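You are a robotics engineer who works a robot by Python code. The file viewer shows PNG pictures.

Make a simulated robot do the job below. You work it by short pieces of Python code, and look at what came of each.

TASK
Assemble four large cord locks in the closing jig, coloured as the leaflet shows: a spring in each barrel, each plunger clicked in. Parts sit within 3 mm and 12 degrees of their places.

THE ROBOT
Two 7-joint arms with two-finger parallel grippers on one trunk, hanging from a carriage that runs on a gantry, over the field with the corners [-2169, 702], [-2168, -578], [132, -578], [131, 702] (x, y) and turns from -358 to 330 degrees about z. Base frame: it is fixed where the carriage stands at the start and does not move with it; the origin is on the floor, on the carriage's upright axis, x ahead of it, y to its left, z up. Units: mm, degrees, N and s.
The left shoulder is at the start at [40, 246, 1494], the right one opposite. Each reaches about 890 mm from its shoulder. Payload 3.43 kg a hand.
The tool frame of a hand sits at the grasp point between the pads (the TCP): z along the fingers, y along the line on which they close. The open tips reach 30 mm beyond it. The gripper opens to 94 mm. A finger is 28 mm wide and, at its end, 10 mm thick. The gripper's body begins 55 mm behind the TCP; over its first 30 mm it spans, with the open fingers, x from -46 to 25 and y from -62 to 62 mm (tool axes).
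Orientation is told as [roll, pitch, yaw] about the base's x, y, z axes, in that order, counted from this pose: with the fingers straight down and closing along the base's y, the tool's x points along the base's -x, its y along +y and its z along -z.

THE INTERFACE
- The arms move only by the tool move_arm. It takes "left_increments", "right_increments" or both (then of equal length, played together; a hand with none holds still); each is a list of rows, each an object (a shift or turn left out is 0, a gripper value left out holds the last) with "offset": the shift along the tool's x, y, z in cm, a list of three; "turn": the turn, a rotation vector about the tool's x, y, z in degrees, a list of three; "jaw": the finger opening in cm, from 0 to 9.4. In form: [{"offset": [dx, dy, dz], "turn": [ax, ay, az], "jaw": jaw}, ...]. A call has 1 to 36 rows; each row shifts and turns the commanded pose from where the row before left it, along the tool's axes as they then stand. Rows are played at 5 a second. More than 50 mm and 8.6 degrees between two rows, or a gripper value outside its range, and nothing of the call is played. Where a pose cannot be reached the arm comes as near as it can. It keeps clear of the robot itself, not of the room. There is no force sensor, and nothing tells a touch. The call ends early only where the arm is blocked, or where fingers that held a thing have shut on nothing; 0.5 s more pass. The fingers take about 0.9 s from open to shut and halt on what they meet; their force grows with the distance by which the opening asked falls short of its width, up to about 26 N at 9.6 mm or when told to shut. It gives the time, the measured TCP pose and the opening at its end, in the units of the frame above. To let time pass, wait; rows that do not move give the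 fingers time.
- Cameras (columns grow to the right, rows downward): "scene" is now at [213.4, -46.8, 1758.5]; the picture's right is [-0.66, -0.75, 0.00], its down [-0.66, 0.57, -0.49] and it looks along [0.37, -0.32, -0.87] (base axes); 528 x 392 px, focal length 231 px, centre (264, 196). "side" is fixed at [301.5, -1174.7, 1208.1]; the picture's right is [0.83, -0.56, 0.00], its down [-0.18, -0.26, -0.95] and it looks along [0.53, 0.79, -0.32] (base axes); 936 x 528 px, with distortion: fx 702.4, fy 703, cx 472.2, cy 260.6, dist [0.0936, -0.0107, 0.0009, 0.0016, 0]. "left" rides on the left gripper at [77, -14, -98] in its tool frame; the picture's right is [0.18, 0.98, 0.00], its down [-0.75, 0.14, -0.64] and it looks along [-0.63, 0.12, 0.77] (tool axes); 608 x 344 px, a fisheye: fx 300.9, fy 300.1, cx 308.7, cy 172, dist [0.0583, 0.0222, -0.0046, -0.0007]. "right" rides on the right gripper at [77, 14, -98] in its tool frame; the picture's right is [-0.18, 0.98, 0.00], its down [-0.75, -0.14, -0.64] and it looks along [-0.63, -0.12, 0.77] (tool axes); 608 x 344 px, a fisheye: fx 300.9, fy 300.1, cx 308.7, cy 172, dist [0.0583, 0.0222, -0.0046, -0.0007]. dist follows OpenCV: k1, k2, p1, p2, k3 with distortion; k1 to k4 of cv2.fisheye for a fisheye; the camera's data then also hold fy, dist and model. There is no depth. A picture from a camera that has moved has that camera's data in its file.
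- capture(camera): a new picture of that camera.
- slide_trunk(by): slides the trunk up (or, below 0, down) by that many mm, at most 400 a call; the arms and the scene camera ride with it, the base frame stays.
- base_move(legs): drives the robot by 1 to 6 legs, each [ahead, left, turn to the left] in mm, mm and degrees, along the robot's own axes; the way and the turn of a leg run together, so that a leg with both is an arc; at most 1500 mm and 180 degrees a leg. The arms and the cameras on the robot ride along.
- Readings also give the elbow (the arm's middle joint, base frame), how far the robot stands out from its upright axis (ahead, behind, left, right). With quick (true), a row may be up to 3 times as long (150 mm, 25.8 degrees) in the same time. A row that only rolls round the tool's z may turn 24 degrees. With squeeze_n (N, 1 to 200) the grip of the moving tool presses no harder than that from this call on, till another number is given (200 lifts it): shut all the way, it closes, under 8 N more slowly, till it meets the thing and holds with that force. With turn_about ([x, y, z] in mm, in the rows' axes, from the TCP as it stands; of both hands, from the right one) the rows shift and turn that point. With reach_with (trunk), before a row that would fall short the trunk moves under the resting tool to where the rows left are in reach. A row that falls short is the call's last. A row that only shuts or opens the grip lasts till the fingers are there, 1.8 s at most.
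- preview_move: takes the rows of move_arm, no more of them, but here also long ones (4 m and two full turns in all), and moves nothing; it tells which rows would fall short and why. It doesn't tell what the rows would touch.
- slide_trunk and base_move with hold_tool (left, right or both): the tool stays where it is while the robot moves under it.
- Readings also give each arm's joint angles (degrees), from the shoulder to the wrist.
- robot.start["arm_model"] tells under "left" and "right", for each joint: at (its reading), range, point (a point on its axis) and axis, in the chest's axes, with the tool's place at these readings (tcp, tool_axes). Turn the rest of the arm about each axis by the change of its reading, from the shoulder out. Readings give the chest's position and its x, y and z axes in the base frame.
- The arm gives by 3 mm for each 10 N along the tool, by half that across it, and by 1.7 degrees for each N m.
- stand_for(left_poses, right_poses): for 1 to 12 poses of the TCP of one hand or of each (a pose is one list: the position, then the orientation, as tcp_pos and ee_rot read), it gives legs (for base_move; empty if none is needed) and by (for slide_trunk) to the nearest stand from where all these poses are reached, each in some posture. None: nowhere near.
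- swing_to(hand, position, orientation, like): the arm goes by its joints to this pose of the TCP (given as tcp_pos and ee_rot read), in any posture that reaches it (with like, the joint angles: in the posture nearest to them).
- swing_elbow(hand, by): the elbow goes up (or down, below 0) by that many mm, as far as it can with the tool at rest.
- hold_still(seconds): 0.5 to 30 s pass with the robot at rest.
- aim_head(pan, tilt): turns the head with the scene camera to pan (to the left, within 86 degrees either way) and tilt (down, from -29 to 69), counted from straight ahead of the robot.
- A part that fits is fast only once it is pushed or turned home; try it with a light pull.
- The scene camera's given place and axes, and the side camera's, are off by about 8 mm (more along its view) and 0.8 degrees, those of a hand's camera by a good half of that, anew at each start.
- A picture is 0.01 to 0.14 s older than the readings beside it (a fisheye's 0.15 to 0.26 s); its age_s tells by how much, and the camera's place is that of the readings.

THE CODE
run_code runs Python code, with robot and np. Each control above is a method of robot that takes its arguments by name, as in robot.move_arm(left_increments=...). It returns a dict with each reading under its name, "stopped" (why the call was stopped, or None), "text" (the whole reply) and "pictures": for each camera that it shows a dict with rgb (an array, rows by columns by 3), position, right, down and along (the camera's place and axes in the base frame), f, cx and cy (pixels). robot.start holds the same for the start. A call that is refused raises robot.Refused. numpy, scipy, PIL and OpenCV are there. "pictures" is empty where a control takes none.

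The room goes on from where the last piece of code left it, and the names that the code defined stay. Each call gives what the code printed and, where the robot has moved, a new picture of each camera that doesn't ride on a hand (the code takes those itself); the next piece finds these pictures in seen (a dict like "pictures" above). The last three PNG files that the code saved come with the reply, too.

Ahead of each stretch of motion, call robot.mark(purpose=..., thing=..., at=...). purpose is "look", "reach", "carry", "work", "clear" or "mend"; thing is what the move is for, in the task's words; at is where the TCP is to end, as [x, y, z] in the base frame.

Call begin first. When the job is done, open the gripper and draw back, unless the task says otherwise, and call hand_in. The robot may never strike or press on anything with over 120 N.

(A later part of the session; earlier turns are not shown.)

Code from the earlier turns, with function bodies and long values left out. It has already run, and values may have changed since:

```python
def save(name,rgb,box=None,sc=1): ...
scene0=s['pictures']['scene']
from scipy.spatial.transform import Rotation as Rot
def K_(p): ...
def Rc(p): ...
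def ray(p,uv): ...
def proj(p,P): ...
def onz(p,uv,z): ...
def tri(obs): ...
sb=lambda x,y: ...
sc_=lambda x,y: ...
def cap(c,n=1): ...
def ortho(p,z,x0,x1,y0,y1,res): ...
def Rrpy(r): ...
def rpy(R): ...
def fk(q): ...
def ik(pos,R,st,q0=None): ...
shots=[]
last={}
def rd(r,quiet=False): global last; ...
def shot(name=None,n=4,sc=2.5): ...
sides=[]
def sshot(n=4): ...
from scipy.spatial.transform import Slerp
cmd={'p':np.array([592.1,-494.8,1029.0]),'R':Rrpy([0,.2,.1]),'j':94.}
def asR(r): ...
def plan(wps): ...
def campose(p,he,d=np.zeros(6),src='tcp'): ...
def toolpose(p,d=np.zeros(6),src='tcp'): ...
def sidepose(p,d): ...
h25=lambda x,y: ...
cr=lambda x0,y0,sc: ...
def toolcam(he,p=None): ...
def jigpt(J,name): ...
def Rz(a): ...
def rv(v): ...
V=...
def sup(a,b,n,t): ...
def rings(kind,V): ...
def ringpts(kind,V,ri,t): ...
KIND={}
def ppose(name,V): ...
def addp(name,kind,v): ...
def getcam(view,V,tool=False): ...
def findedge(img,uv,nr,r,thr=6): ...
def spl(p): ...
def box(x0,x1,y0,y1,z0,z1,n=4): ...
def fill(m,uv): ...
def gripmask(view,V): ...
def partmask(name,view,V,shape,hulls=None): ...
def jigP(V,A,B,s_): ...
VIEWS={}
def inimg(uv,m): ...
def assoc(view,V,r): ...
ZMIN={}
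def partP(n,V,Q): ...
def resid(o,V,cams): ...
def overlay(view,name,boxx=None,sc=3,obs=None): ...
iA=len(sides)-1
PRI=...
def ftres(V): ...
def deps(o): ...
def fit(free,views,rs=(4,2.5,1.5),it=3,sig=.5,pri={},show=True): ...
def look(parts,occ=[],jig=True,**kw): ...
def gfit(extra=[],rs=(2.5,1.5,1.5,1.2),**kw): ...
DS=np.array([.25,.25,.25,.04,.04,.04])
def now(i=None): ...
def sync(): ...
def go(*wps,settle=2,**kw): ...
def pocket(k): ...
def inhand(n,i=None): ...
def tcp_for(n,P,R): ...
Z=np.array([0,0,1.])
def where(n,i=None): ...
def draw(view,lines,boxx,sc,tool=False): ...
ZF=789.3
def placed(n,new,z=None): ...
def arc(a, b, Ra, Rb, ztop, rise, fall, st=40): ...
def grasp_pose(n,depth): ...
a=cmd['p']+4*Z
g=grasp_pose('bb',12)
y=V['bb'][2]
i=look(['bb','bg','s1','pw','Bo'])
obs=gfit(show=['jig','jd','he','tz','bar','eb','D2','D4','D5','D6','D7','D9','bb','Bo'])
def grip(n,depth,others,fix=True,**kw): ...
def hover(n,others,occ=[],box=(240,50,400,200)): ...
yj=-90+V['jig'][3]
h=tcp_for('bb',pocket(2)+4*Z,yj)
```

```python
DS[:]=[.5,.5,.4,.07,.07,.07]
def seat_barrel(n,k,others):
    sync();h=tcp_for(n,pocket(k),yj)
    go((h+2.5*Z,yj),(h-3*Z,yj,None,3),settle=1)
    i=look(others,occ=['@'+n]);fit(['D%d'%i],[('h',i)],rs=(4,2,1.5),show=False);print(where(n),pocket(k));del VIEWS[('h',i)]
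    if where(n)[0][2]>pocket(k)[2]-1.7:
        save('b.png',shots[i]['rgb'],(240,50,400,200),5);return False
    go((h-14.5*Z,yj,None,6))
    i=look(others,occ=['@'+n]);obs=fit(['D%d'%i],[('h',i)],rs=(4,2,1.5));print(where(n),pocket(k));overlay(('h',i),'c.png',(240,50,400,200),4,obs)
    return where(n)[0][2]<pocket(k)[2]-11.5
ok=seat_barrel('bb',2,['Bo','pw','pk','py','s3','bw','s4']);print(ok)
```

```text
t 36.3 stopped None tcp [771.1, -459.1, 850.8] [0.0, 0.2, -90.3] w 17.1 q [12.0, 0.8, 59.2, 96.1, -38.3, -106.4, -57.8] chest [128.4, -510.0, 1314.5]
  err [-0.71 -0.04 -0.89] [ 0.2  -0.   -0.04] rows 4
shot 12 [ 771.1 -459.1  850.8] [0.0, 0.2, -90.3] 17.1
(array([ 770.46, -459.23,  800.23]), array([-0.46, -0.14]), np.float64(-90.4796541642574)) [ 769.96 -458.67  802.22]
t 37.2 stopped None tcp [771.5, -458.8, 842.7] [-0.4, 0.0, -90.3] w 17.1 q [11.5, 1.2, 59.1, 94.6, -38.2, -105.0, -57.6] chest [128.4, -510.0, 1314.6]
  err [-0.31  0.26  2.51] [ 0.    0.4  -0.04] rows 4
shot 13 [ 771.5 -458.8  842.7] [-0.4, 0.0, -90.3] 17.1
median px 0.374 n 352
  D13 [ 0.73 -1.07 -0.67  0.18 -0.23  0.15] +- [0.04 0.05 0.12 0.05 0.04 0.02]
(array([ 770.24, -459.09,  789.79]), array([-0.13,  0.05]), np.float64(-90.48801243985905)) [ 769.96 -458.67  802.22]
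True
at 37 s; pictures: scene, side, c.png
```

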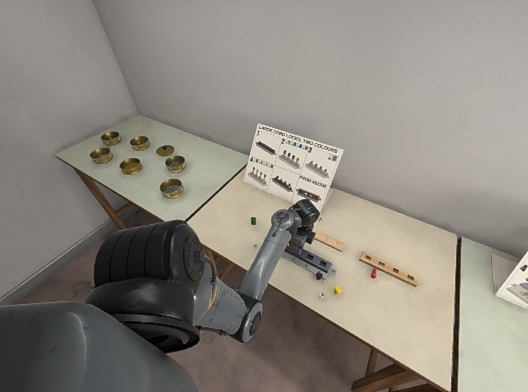

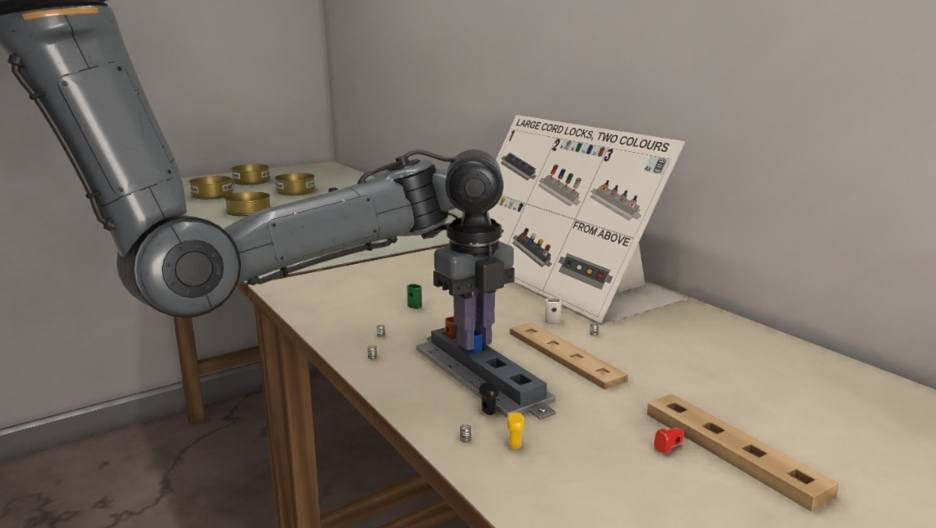

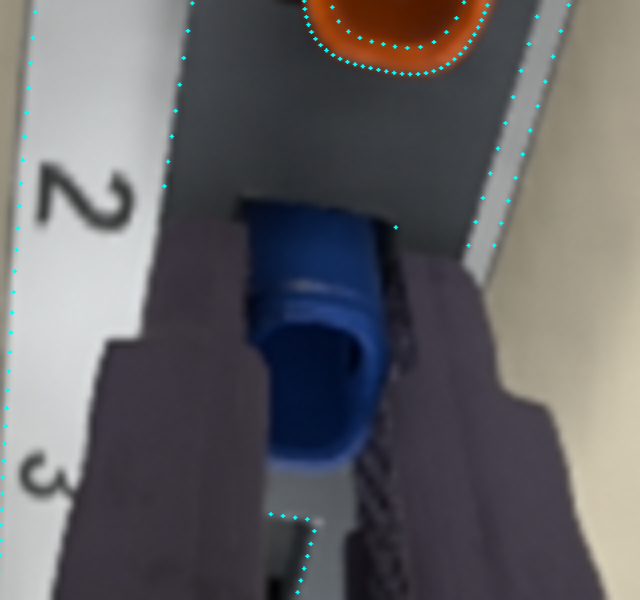

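```python
placed('bb','Bb',789.7)
for a_,k in VIEWS:
    if a_=='h' and k>=2: PRI['D%d'%k]=(np.zeros(6),DS)
def leave_to(prev,n,name,depth,y=None,ztop=872,jaw=38,relieve=1.5,rise=22,fall=26):
    a=cmd['p']+relieve*Z
    robot.mark(purpose='clear',thing=prev,at=(a+rise*Z).tolist())
    go((a,cmd['R'],jaw),(a,cmd['R']),settle=1)
    g=grasp_pose(n,depth);y=V[n][2] if y is None else y
    robot.mark(purpose='reach',thing=name,at=g.tolist())
    go(*arc(a,g,cmd['R'],y,ztop,rise,fall))
leave_to('blue barrel','bg','green barrel',12)
i=look(['bg','s1','s2','pw','Bo','bw']);print(now()[0]-cmd['p'],rpy(now()[1]))
obs=fit(['D%d'%i,'bg'],[('h',i)],rs=(4,2,1.5),pri={'bg':(V['bg'].copy(),np.array([.3,.3,2]))})
print(inhand('bg'))
assert abs(V['@bg'][:2]).max()<3
grip('bg',12,[],fix=abs(V['@bg'][1])>1)
assert 16<last['left_gripper_width']<19
sync();h=tcp_for('bg',pocket(3)+4*Z,yj)
robot.mark(purpose='carry',thing='green barrel',at=(h-16.5*Z).tolist())
go(*arc(cmd['p'],h,cmd['R'],yj,888,35,18))
hover('bg',['Bb','pk','py','s3','bw','s4']);print(pocket(3))
```

```text
t 37.9 stopped None tcp [770.9, -458.9, 842.1] [-0.4, 0.0, -90.4] w 38.4 q [11.4, 1.2, 58.9, 94.6, -38.2, -104.9, -57.4] chest [128.3, -510.1, 1314.5]
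  err [-0.91  0.16  0.41] [ 0.    0.4  -0.14] rows 3
t 40.8 stopped None tcp [808.0, -232.3, 828.7] [-0.1, 0.0, -66.0] w 38.4 q [7.1, 16.5, 80.9, 80.1, -30.4, -98.8, -63.2] chest [128.4, -510.1, 1314.5]
  err [ 0.02 -1.23 -1.34] [-0.04  0.09 -0.03] rows 14
shot 14 [ 808.  -232.3  828.7] [-0.1, 0.0, -66.0] 38.4
[ 0.97 -0.49 -1.68] [ -0.08   0.16 -66.09]
median px 0.291 n 240
  D14 [-0.67 -0.94  0.86 -0.03  0.09  0.09] +- [0.14 0.21 0.19 0.06 0.06 0.05]
  bg [ 806.18 -230.93  -64.16] +- [0.17 0.18 0.58]
[ 1.31  0.7  52.54  0.17 -0.17  1.84]
t 42.2 stopped None tcp [808.1, -232.4, 828.7] [-0.1, -0.1, -66.0] w 17.3 q [7.1, 16.5, 80.9, 80.1, -30.4, -98.8, -63.2] chest [128.4, -510.1, 1314.5]
  err [-0.18  0.1  -0.53] [-0.22 -0.18 -0.  ] rows 3
shot 15 [ 808.1 -232.4  828.7] [-0.1, -0.1, -66.0] 17.3
before closing [ 1.44  0.74 52.56  0.17 -0.16  1.85]
median px 0.293 n 57
  @bg [ 0.98 -0.01 52.27  0.02 -0.14  0.31] +- [0.15 0.11 0.26 0.34 0.24 0.92]
t 45.3 stopped None tcp [771.6, -511.0, 859.2] [0.1, -0.2, -90.1] w 17.3 q [13.7, 0.4, 52.9, 95.1, -38.0, -107.2, -51.6] chest [128.4, -510.2, 1314.3]
  err [-0.13  0.84  0.71] [-0.2  -0.1   0.16] rows 15
shot 16 [ 771.6 -511.   859.2] [0.1, -0.2, -90.1] 17.3
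off [0.8  0.74 1.08] [  0.25  -0.16 -90.15]
median px 0.312 n 446
  D16 [-0.42 -0.45 -0.66  0.13  0.14  0.06] +- [0.05 0.07 0.09 0.04 0.04 0.02]
  @bg [ 1.19  0.11 52.63  0.14  0.19 -0.37] +- [0.24 0.15 0.27 0.32 0.34 0.96]
(array([ 770.32, -510.39,  806.28]), array([-0.26, -0.16]), np.float64(-90.46745434143938))
[ 769.72 -510.86  802.22]
at 45 s; pictures: scene, side, a.png, b.png
```

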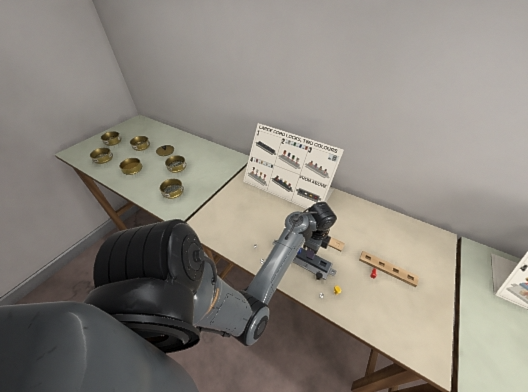

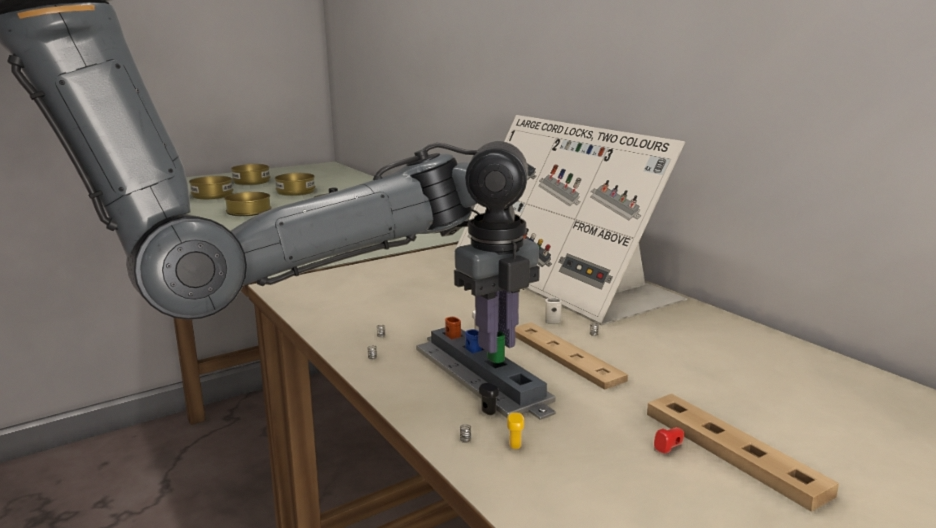

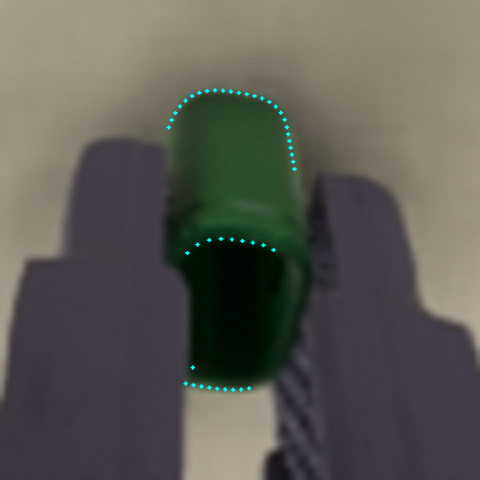

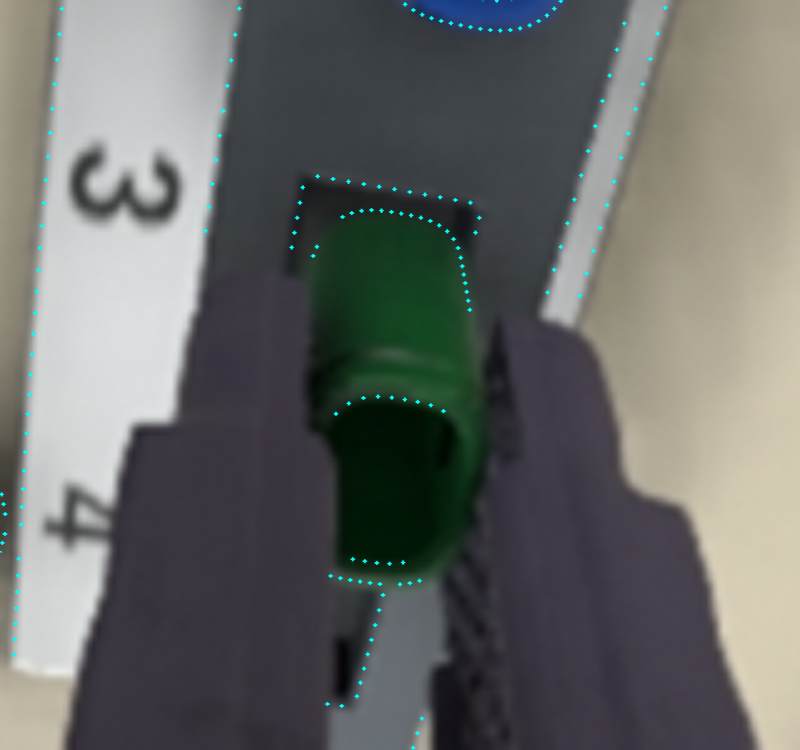

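```python
ok=seat_barrel('bg',3,['Bb','pk','py','s3','bw','s4']);print(ok)
placed('bg','Bg',789.7)
obs=gfit(show=['jig','jd','he','tz','bar','plu','spr','eb','Bo','Bb','bw','s4','pk','py','s3'])
print(robot.preview_move(left_increments=plan(arc(cmd['p'],grasp_pose('bw',12),cmd['R'],V['bw'][2],872,22,26))[0])['text'])
print(robot.preview_move(left_increments=plan(arc(cmd['p'],grasp_pose('s4',7),cmd['R'],-60,872,22,26))[0])['text'])
c=getcam(('h',6),V);print('leaflet foot',onz(c,h25(1350,472),V['tz'][0]),onz(c,h25(1519,225),V['tz'][0]))
print('leaflet top',tri([(getcam(('s',iA),V),(440+1226/5-.4,100+207/5-.4)),(scene0,sc_(568,96))]))
```

```text
t 46.2 stopped None tcp [770.4, -512.0, 852.2] [0.0, -0.2, -90.1] w 17.3 q [13.1, 0.6, 52.5, 94.3, -38.0, -106.1, -51.1] chest [128.4, -510.1, 1314.3]
  err [-1.2   0.05  0.35] [-0.2   0.    0.16] rows 4
shot 17 [ 770.4 -512.   852.2] [0.0, -0.2, -90.1] 17.3
(array([ 769.4 , -511.18,  801.38]), array([-0.12, -0.12]), np.float64(-90.49153908957254)) [ 769.72 -510.86  802.22]
False
median px 0.189 n 4639
  jig [ 769.78 -484.53  802.16   -0.36] +- [0.26 0.32 0.3  0.08]
  jd [ 52.14  10.26  13.02  20.06 105.    19.05  40.88  28.81 109.05] +- [0.09 0.05 0.06 0.04 0.17 0.15 0.08 0.08 0.19]
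  he [ 2.51 -3.77 -0.1   0.06  0.17  0.46] +- [0.25 0.18 0.33 0.04 0.04 0.08]
  tz [776.59] +- [0.29]
  bar [11.77  8.64 35.33  2.95  0.54  9.57  6.83] +- [0.05 0.04 0.1  0.04 0.04 0.04 0.04]
  plu [ 8.68  6.3  32.81  2.93 11.93  8.94  8.84] +- [0.09 0.07 0.13 0.07 0.1  0.06 0.28]
  spr [ 6.31 15.85] +- [0.06 0.13]
  eb [-0.36 -0.22] +- [0.03 0.04]
  Bb [ 769.87 -458.21  789.5    -0.06   -0.08  -88.5 ] +- [0.29 0.34 0.39 0.28 0.29 0.76]
  Bo [ 770.56 -406.31  788.61   -0.08   -0.23  -89.97] +- [0.25 0.3  0.3  0.26 0.27 0.46]
  bw [ 952.41 -405.46  -31.49] +- [0.35 0.35 0.58]
  pk [ 718.4  -568.34  -77.94] +- [0.36 0.42 0.89]
  py [ 703.62 -640.16 -127.41] +- [0.46 0.52 1.47]
  s3 [ 664.33 -600.95   14.33] +- [ 0.44  0.51 16.31]
  s4 [ 973.79 -473.56   -8.05] +- [ 0.44  0.41 14.53]
every row is in reach
every row is in reach
leaflet foot [1006.34 -455.08  776.59] [1006.45 -343.4   776.59]
leaflet top (array([1174.05, -448.84, 1048.34]), [array([ 4.9, -5.9]), array([0.4, 2.5])])
at 46 s; pictures: scene, side, b.png
```

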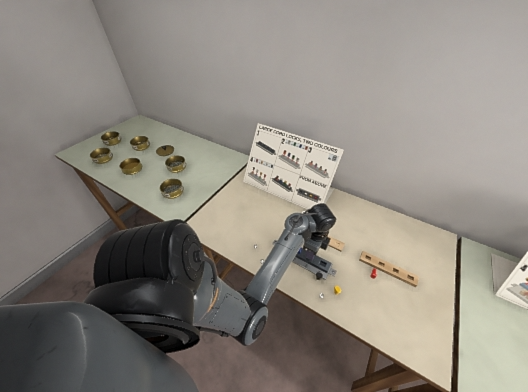

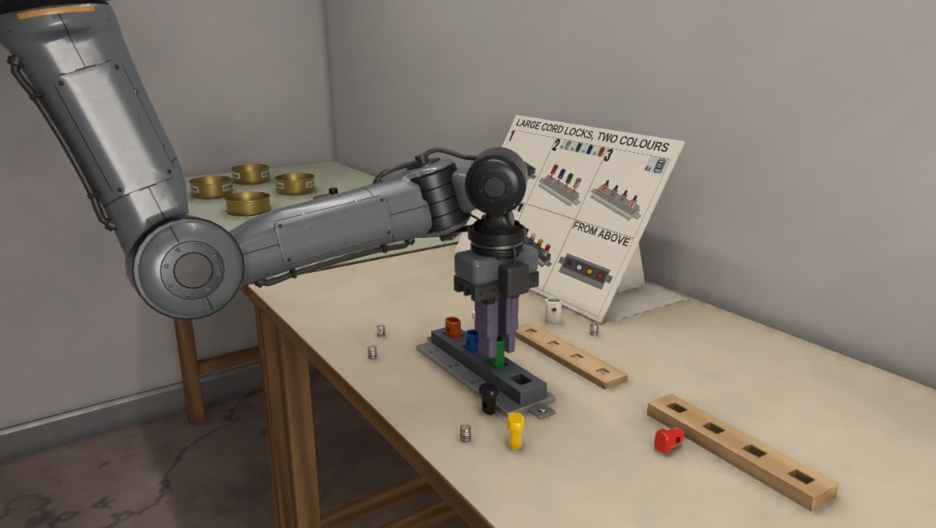

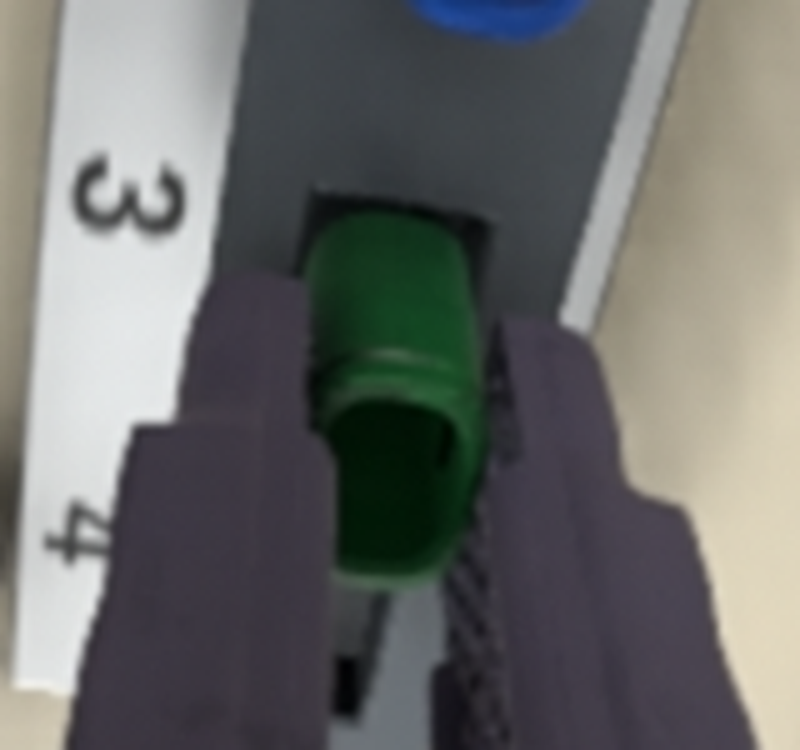

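```python
def seat2(n,k,others):
    go((cmd['p']-11.5*Z,cmd['R'],None,6))
    i=look(others,occ=['@'+n]);obs=fit(['D%d'%i],[('h',i)],rs=(4,2,1.5));print(where(n),pocket(k));overlay(('h',i),'c.png',(240,50,400,200),4,obs)
    return where(n)[0][2]<pocket(k)[2]-11.5
assert seat2('bg',3,['Bb','pk','py','s3','bw','s4'])
placed('bg','Bg',789.5)
leave_to('green barrel','bw','white barrel',12)
i=look(['bw','s4','pw','Bo','Bb','Bg']);print(now()[0]-cmd['p'],rpy(now()[1]))
obs=fit(['D%d'%i,'bw'],[('h',i)],rs=(5,3,1.5),pri={'bw':(V['bw'].copy(),np.array([.4,.4,2]))})
print(inhand('bw'));overlay(('h',i),'a.png',(0,0,608,260),2.5,obs);
```

```text
t 47.1 stopped None tcp [771.1, -511.8, 839.9] [0.0, -0.2, -90.1] w 17.3 q [12.2, 1.2, 51.7, 92.7, -37.9, -104.1, -50.3] chest [128.5, -510.1, 1314.3]
  err [-0.5   0.25 -0.45] [-0.2   0.    0.16] rows 4
shot 18 [ 771.1 -511.8  839.9] [0.0, -0.2, -90.1] 17.3
median px 0.192 n 388
  D18 [-0.51 -1.47 -0.19 -0.03 -0.06  0.05] +- [0.03 0.05 0.08 0.04 0.04 0.02]
(array([ 769.34, -510.37,  788.44]), array([-0.27,  0.36]), np.float64(-89.77758445208137)) [ 769.62 -510.61  802.16]
t 47.8 stopped None tcp [771.4, -511.3, 842.4] [0.1, -0.2, -90.6] w 38.3 q [12.4, 1.1, 51.9, 92.9, -38.1, -104.4, -50.8] chest [128.4, -510.1, 1314.3]
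  err [-0.2   0.75  0.55] [-0.2  -0.1  -0.34] rows 3
t 50.7 stopped None tcp [954.5, -406.1, 829.5] [-0.3, -0.1, -31.7] w 38.3 q [26.9, 32.8, 46.0, 43.8, -9.8, -85.3, -22.2] chest [128.4, -510.1, 1314.3]
  err [ 0.09 -0.64 -0.42] [-0.31  0.07 -0.21] rows 14
shot 19 [ 954.5 -406.1  829.5] [-0.3, -0.1, -31.7] 38.3
[ 1.09 -0.97 -0.97] [ -0.22  -0.08 -31.77]
Traceback (most recent call last):
  File "code28", line 10, in <module>
    obs=fit(['D%d'%i,'bw'],[('h',i)],rs=(5,3,1.5),pri={'bw':(V['bw'].copy(),np.array([.4,.4,2]))})
  File "code12", line 28, in fit
    obs=[o for v in views for o in assoc(v,V,r)]
                                   ~~~~~^^^^^^^
  File "code11", line 121, in assoc
    Q=np.vstack(Q);nr=np.vstack(NR);P=partP(n,V,Q);uv=proj(cc,P);ok=inimg(uv,m)
                                                      ~~~~^^^^^^
  File "code2", line 25, in proj
    return u if len(u)>1 else u[0]
                              ~^^^
IndexError: index 0 is out of bounds for axis 0 with size 0
at 51 s; pictures: scene, side, c.png
```

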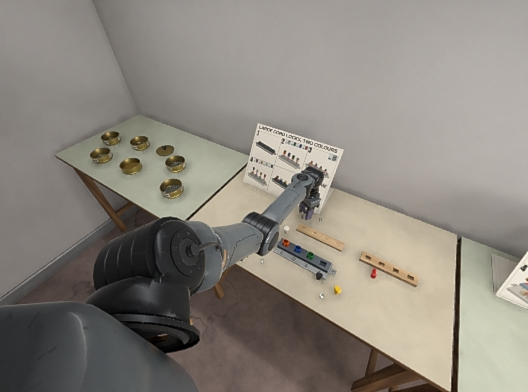

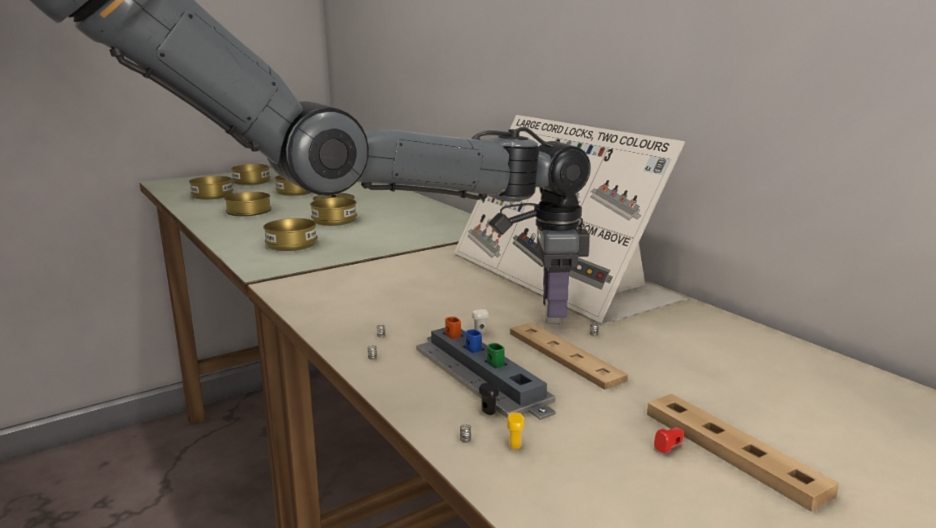

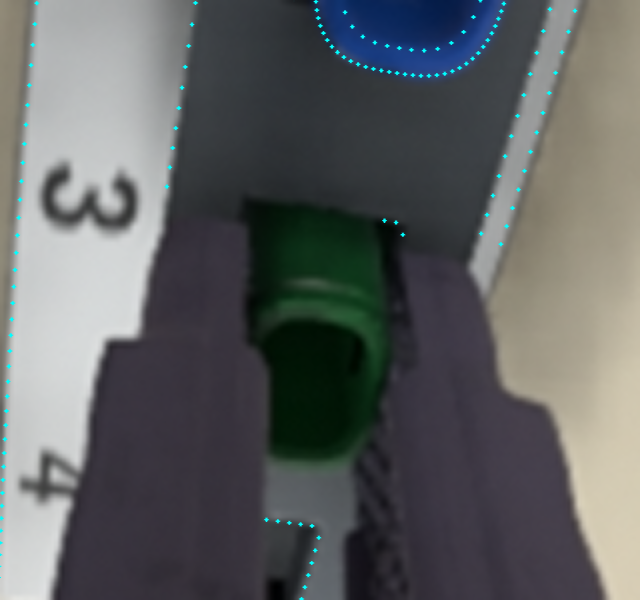

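```python
_assoc=assoc
def assoc(view,V,r):
    cfg=VIEWS[view]
    if not cfg.get('chk'):
        c=getcam(view,V);H,W=c['rgb'].shape[:2]
        def vis(n):
            if n[0]=='@': return True
            T,R=ppose(n,V);u=proj(c,[T,T+R[:,2]*(16 if KIND[n]=='spr' else 34)]);return bool(((u[:,0]>-10)&(u[:,0]<W+10)&(u[:,1]>-10)&(u[:,1]<H)).any())
        cfg['parts']=[n for n in cfg['parts'] if vis(n)];cfg['occ']=[n for n in cfg.get('occ',[]) if vis(n)];cfg['chk']=True
    return _assoc(view,V,r)
i=19
obs=fit(['D%d'%i,'bw'],[('h',i)],rs=(5,3,1.5),pri={'bw':(V['bw'].copy(),np.array([.4,.4,2]))})
print(inhand('bw'));overlay(('h',i),'a.png',(0,0,608,260),2,obs);
sv=('s',len(sides)-1);VIEWS[sv]=dict(parts=['Bo','Bb','Bg'],occ=['pk','pw'],jig=False)
for n in('Bo','Bb','Bg'): PRI[n]=(PRI[n][0],np.array([1,1,2,.5,.5,3]))
obs=gfit(show=['jig','jd','he','tz','bar','Bo','Bb','Bg','bw','@bo','@bb','@bg']);overlay(sv,'b.png',(425,300,545,400),10,obs);
for k,n in((7,'bo'),(13,'bb'),(18,'bg')): print(where(n,k))
```

```text
median px 0.39 n 126
  D19 [-0.52 -0.71  0.06  0.01 -0.01  0.  ] +- [0.33 0.32 0.26 0.07 0.07 0.07]
  bw [ 952.74 -405.01  -31.33] +- [0.32 0.31 0.6 ]
[ 1.4   1.87 52.41  0.21  0.08  0.44]
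median px 0.181 n 5172
  jig [ 769.95 -484.13  802.36   -0.3 ] +- [0.22 0.29 0.31 0.07]
  jd [ 52.08  10.43  13.1   20.05 104.96  19.09  40.83  28.81 108.95] +- [0.08 0.04 0.05 0.03 0.15 0.15 0.07 0.07 0.17]
  he [ 2.77 -3.94  0.01  0.03  0.1   0.41] +- [0.23 0.16 0.32 0.04 0.04 0.07]
  tz [776.69] +- [0.31]
  bar [11.73  8.79 35.66  2.99  0.3  10.05  6.9 ] +- [0.05 0.04 0.1  0.03 0.04 0.04 0.04]
  @bb [ 0.24 -0.03 52.82  0.2   0.09  0.29] +- [0.22 0.13 0.25 0.28 0.19 0.88]
  @bg [ 1.09  0.04 52.18  0.19  0.22  0.11] +- [0.22 0.13 0.25 0.3  0.21 0.91]
  @bo [-0.9   0.02 52.9   0.23  0.08 -0.41] +- [0.24 0.11 0.33 0.29 0.2  0.85]
  Bb [ 770.25 -458.35  788.82   -0.1    -0.3   -89.57] +- [0.3  0.35 0.36 0.39 0.39 0.51]
  Bg [ 769.42 -510.47  788.96   -0.02    0.04  -90.83] +- [0.64 0.82 0.62 0.48 0.49 2.14]
  Bo [ 770.7  -406.15  788.5    -0.14   -0.27  -90.57] +- [0.27 0.32 0.34 0.35 0.38 0.46]
  bw [ 952.5  -404.96  -31.68] +- [0.29 0.29 0.45]
(array([ 770.79, -406.05,  789.11]), array([-0.21,  0.11]), np.float64(-90.99012352048196))
(array([ 770.45, -458.01,  789.47]), array([-0.04, -0.13]), np.float64(-90.0513868198016))
(array([ 769.66, -509.94,  788.49]), array([-0.36, -0.03]), np.float64(-90.0097564003574))
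at 51 s; pictures: a.png, b.png
```

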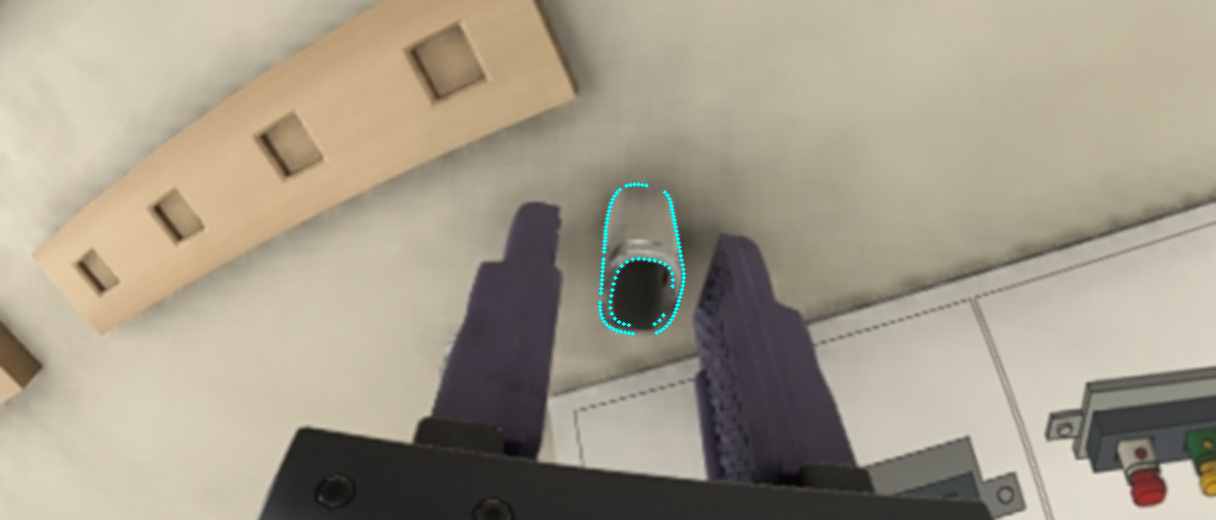

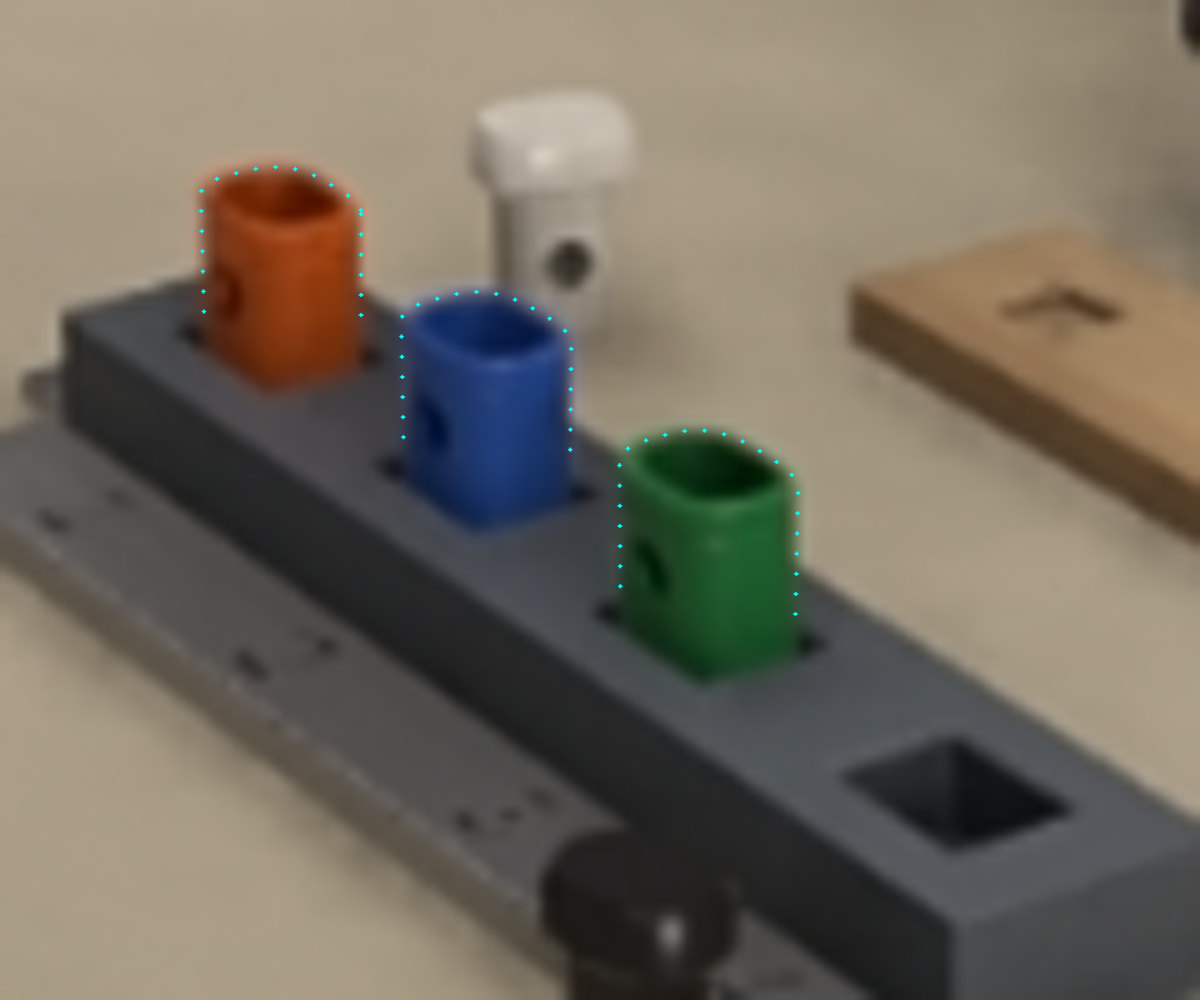

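```python
grip('bw',12,[])
assert 16<last['left_gripper_width']<19
sync();yj=-90+V['jig'][3];h=tcp_for('bw',pocket(4)+4*Z,yj)
robot.mark(purpose='carry',thing='white barrel',at=(h-17.5*Z).tolist())
go(*arc(cmd['p'],h,cmd['R'],yj,880,28,14))
hover('bw',['Bg','pk','py','s3','s4']);print(pocket(4));save('c.png',shots[-1]['rgb'],None,2.5)
```

```text
t 52.2 stopped None tcp [953.2, -404.4, 831.6] [0.2, -0.3, -31.7] w 17.1 q [26.2, 32.5, 46.3, 45.1, -9.9, -85.5, -22.2] chest [128.4, -510.1, 1314.3]
  err [-1.3   0.56  1.24] [ 0.01 -0.36 -0.02] rows 4
shot 20 [ 953.2 -404.4  831.6] [0.2, -0.3, -31.7] 17.1
before closing [-0.75 -0.54 54.67 -0.28  0.26  0.17]
median px 0.233 n 56
  @bw [-0.74  0.06 54.47  0.    0.28 -0.16] +- [0.2  0.12 0.25 0.35 0.28 0.93]
t 54.9 stopped None tcp [772.7, -563.3, 862.6] [-0.2, -0.1, -90.1] w 17.1 q [14.9, 1.4, 44.7, 92.2, -34.5, -106.8, -46.7] chest [128.4, -510.2, 1314.3]
  err [ 1.22 -1.79  1.76] [-0.1  0.2  0.2] rows 13
shot 21 [ 772.7 -563.3  862.6] [-0.2, -0.1, -90.1] 17.1
off [ 1.46 -1.57  1.49] [  0.    -0.02 -90.2 ]
median px 0.227 n 422
  D21 [-1.54  0.51  0.21  0.13  0.02 -0.04] +- [0.06 0.08 0.1  0.05 0.05 0.03]
  @bw [-0.86 -0.   54.52 -0.18  0.24  0.09] +- [0.15 0.11 0.27 0.33 0.22 0.91]
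(array([ 769.38, -563.33,  808.01]), array([ 0.19, -0.35]), np.float64(-90.1384729780616))
[ 769.54 -562.24  802.36]
at 55 s; pictures: scene, side, a.png, b.png, c.png
```

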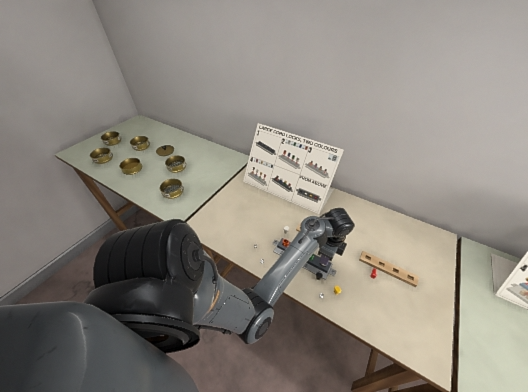

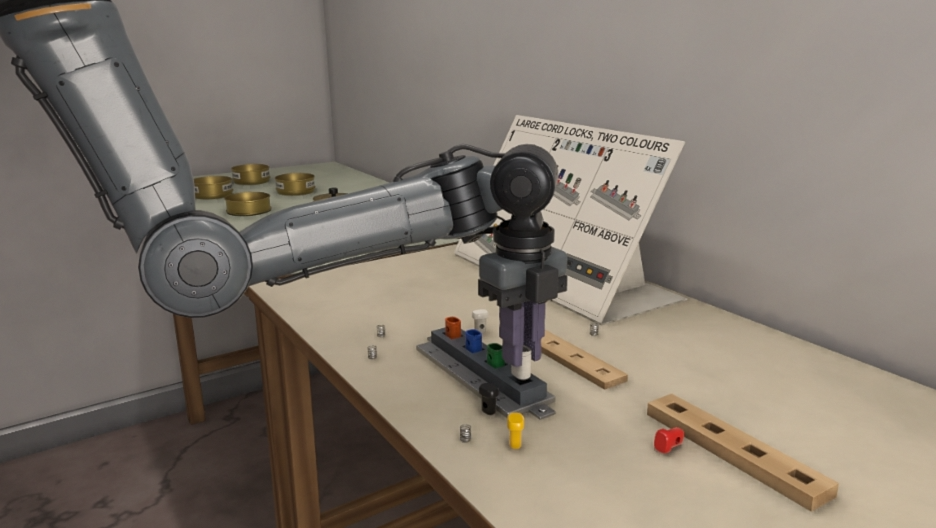

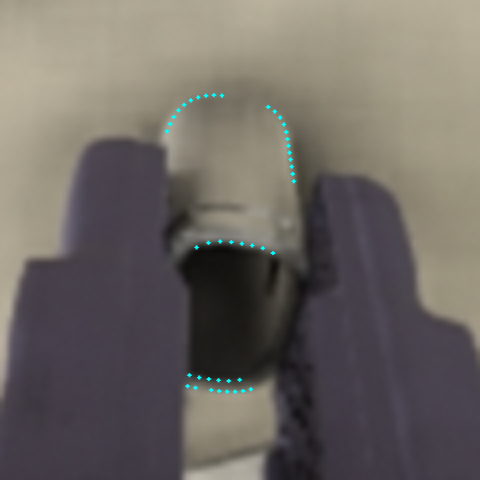

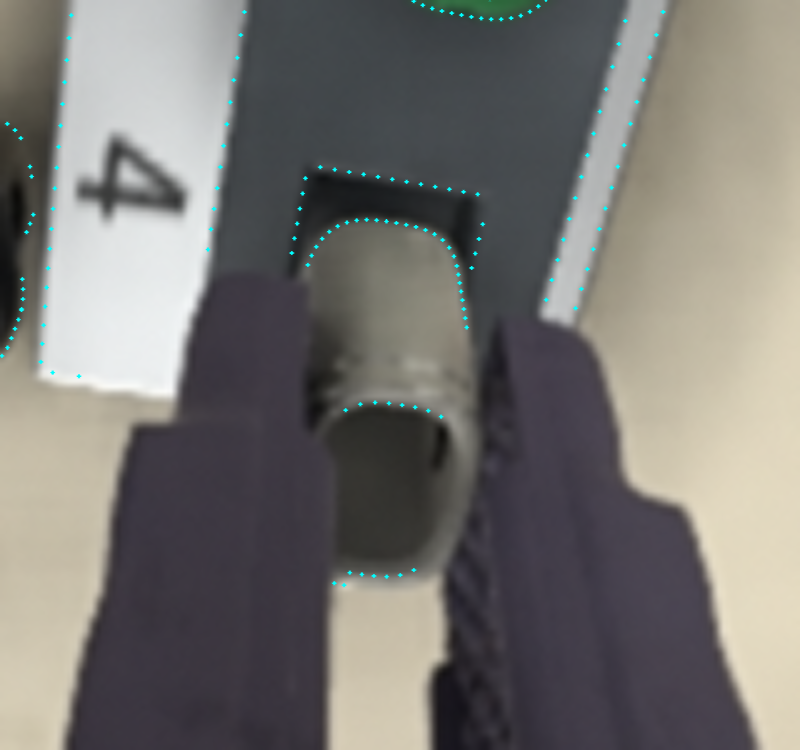

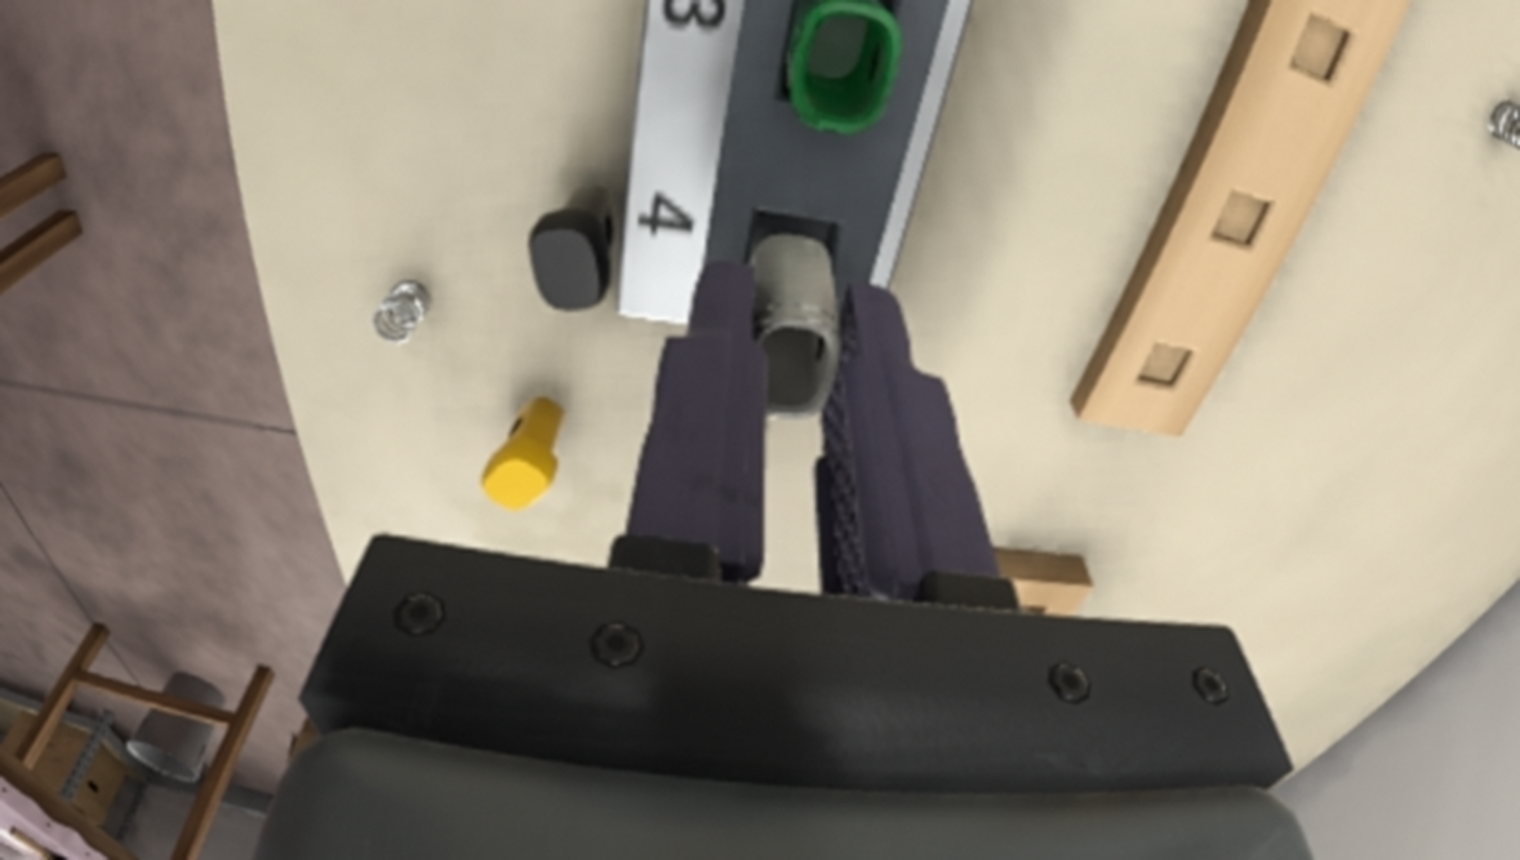

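```python
sync();h=tcp_for('bw',pocket(4),yj);oth=['Bg','pk','py','s3']
go((h+2.5*Z,yj),(h-3*Z,yj,None,3))
i=look(oth,occ=['@bw']);fit(['D%d'%i],[('h',i)],rs=(4,2,1.5),show=False);print(where('bw'),pocket(4))
assert where('bw')[0][2]<pocket(4)[2]-1.3
print(seat2('bw',4,oth))
placed('bw','Bw',788.8)
obs=gfit(show=['jig','jd','he','tz','bar','plu','spr','eb','Bo','Bb','Bg','s1','s2','s3','s4','pk','py'])
save('a.png',shots[-1]['rgb'],(280,0,400,90),9)
save('b.png',np.hstack([shots[9]['rgb'][190:240,315:360],shots[4]['rgb'][35:85,60:105],shots[21]['rgb'][100:150,138:183]]),None,10)
```

```text
t 56.0 stopped None tcp [771.9, -562.6, 853.9] [-0.2, -0.1, -90.1] w 17.1 q [14.4, 1.8, 44.5, 91.2, -34.5, -105.5, -46.4] chest [128.4, -510.2, 1314.4]
  err [ 0.36 -1.22  0.01] [-0.1  0.2  0.2] rows 5
shot 22 [ 771.9 -562.6  853.9] [-0.2, -0.1, -90.1] 17.1
(array([ 770.25, -562.11,  799.68]), array([ 0.2 , -0.32]), np.float64(-90.02718655832612)) [ 769.54 -562.24  802.36]
t 56.9 stopped None tcp [772.9, -562.1, 843.0] [-0.2, -0.2, -90.1] w 17.1 q [13.6, 2.3, 44.0, 89.7, -34.4, -103.6, -45.9] chest [128.3, -510.2, 1314.3]
  err [ 1.36 -0.72  0.61] [-0.2  0.2  0.2] rows 4
shot 23 [ 772.9 -562.1  843. ] [-0.2, -0.2, -90.1] 17.1
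median px 0.238 n 366
  D23 [-0.97 -0.12 -0.75  0.13 -0.06 -0.02] +- [0.05 0.07 0.11 0.05 0.05 0.03]
(array([ 770.04, -562.17,  788.46]), array([ 0.14, -0.26]), np.float64(-90.06852527756443)) [ 769.54 -562.24  802.36]
True
median px 0.17 n 6269
  jig [ 770.11 -484.2   802.69   -0.23] +- [0.18 0.24 0.28 0.06]
  jd [ 52.08  10.58  13.2   20.07 104.98  19.15  40.83  28.81 108.95] +- [0.07 0.03 0.05 0.03 0.13 0.15 0.06 0.06 0.15]
  he [ 2.92 -4.13 -0.37  0.01  0.1   0.35] +- [0.21 0.15 0.29 0.03 0.04 0.06]
  tz [776.92] +- [0.28]
  bar [11.83  8.92 35.85  3.02  0.08 10.19  7.7 ] +- [0.04 0.04 0.09 0.03 0.04 0.03 0.03]
  plu [ 8.59  6.19 32.82  3.03 11.95  8.86  8.85] +- [0.07 0.05 0.12 0.06 0.07 0.05 0.2 ]
  spr [ 6.31 15.91] +- [0.05 0.11]
  eb [-0.45 -0.27] +- [0.02 0.04]
  Bb [ 770.43 -458.41  788.97   -0.13   -0.14  -90.27] +- [0.27 0.31 0.33 0.35 0.37 0.46]
  Bg [ 769.76 -510.06  789.07   -0.15   -0.29  -91.09] +- [0.26 0.33 0.32 0.32 0.37 0.48]
  Bo [ 770.74 -406.21  788.73   -0.22   -0.11  -91.08] +- [0.25 0.3  0.31 0.34 0.37 0.43]
  pk [ 718.92 -568.    -77.36] +- [0.24 0.3  0.5 ]
  py [ 704.12 -639.92 -127.72] +- [0.3  0.38 0.65]
  s1 [ 710.17 -301.51    0.37] +- [0.23 0.27 4.81]
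  s2 [ 668.18 -359.67   -8.95] +- [ 0.24  0.28 12.52]
  s3 [ 664.86 -600.91   14.37] +- [0.3  0.36 9.27]
  s4 [ 974.21 -472.96  -13.88] +- [ 0.33  0.3  13.15]
at 57 s; pictures: scene, side, c.png, a.png, b.png
```

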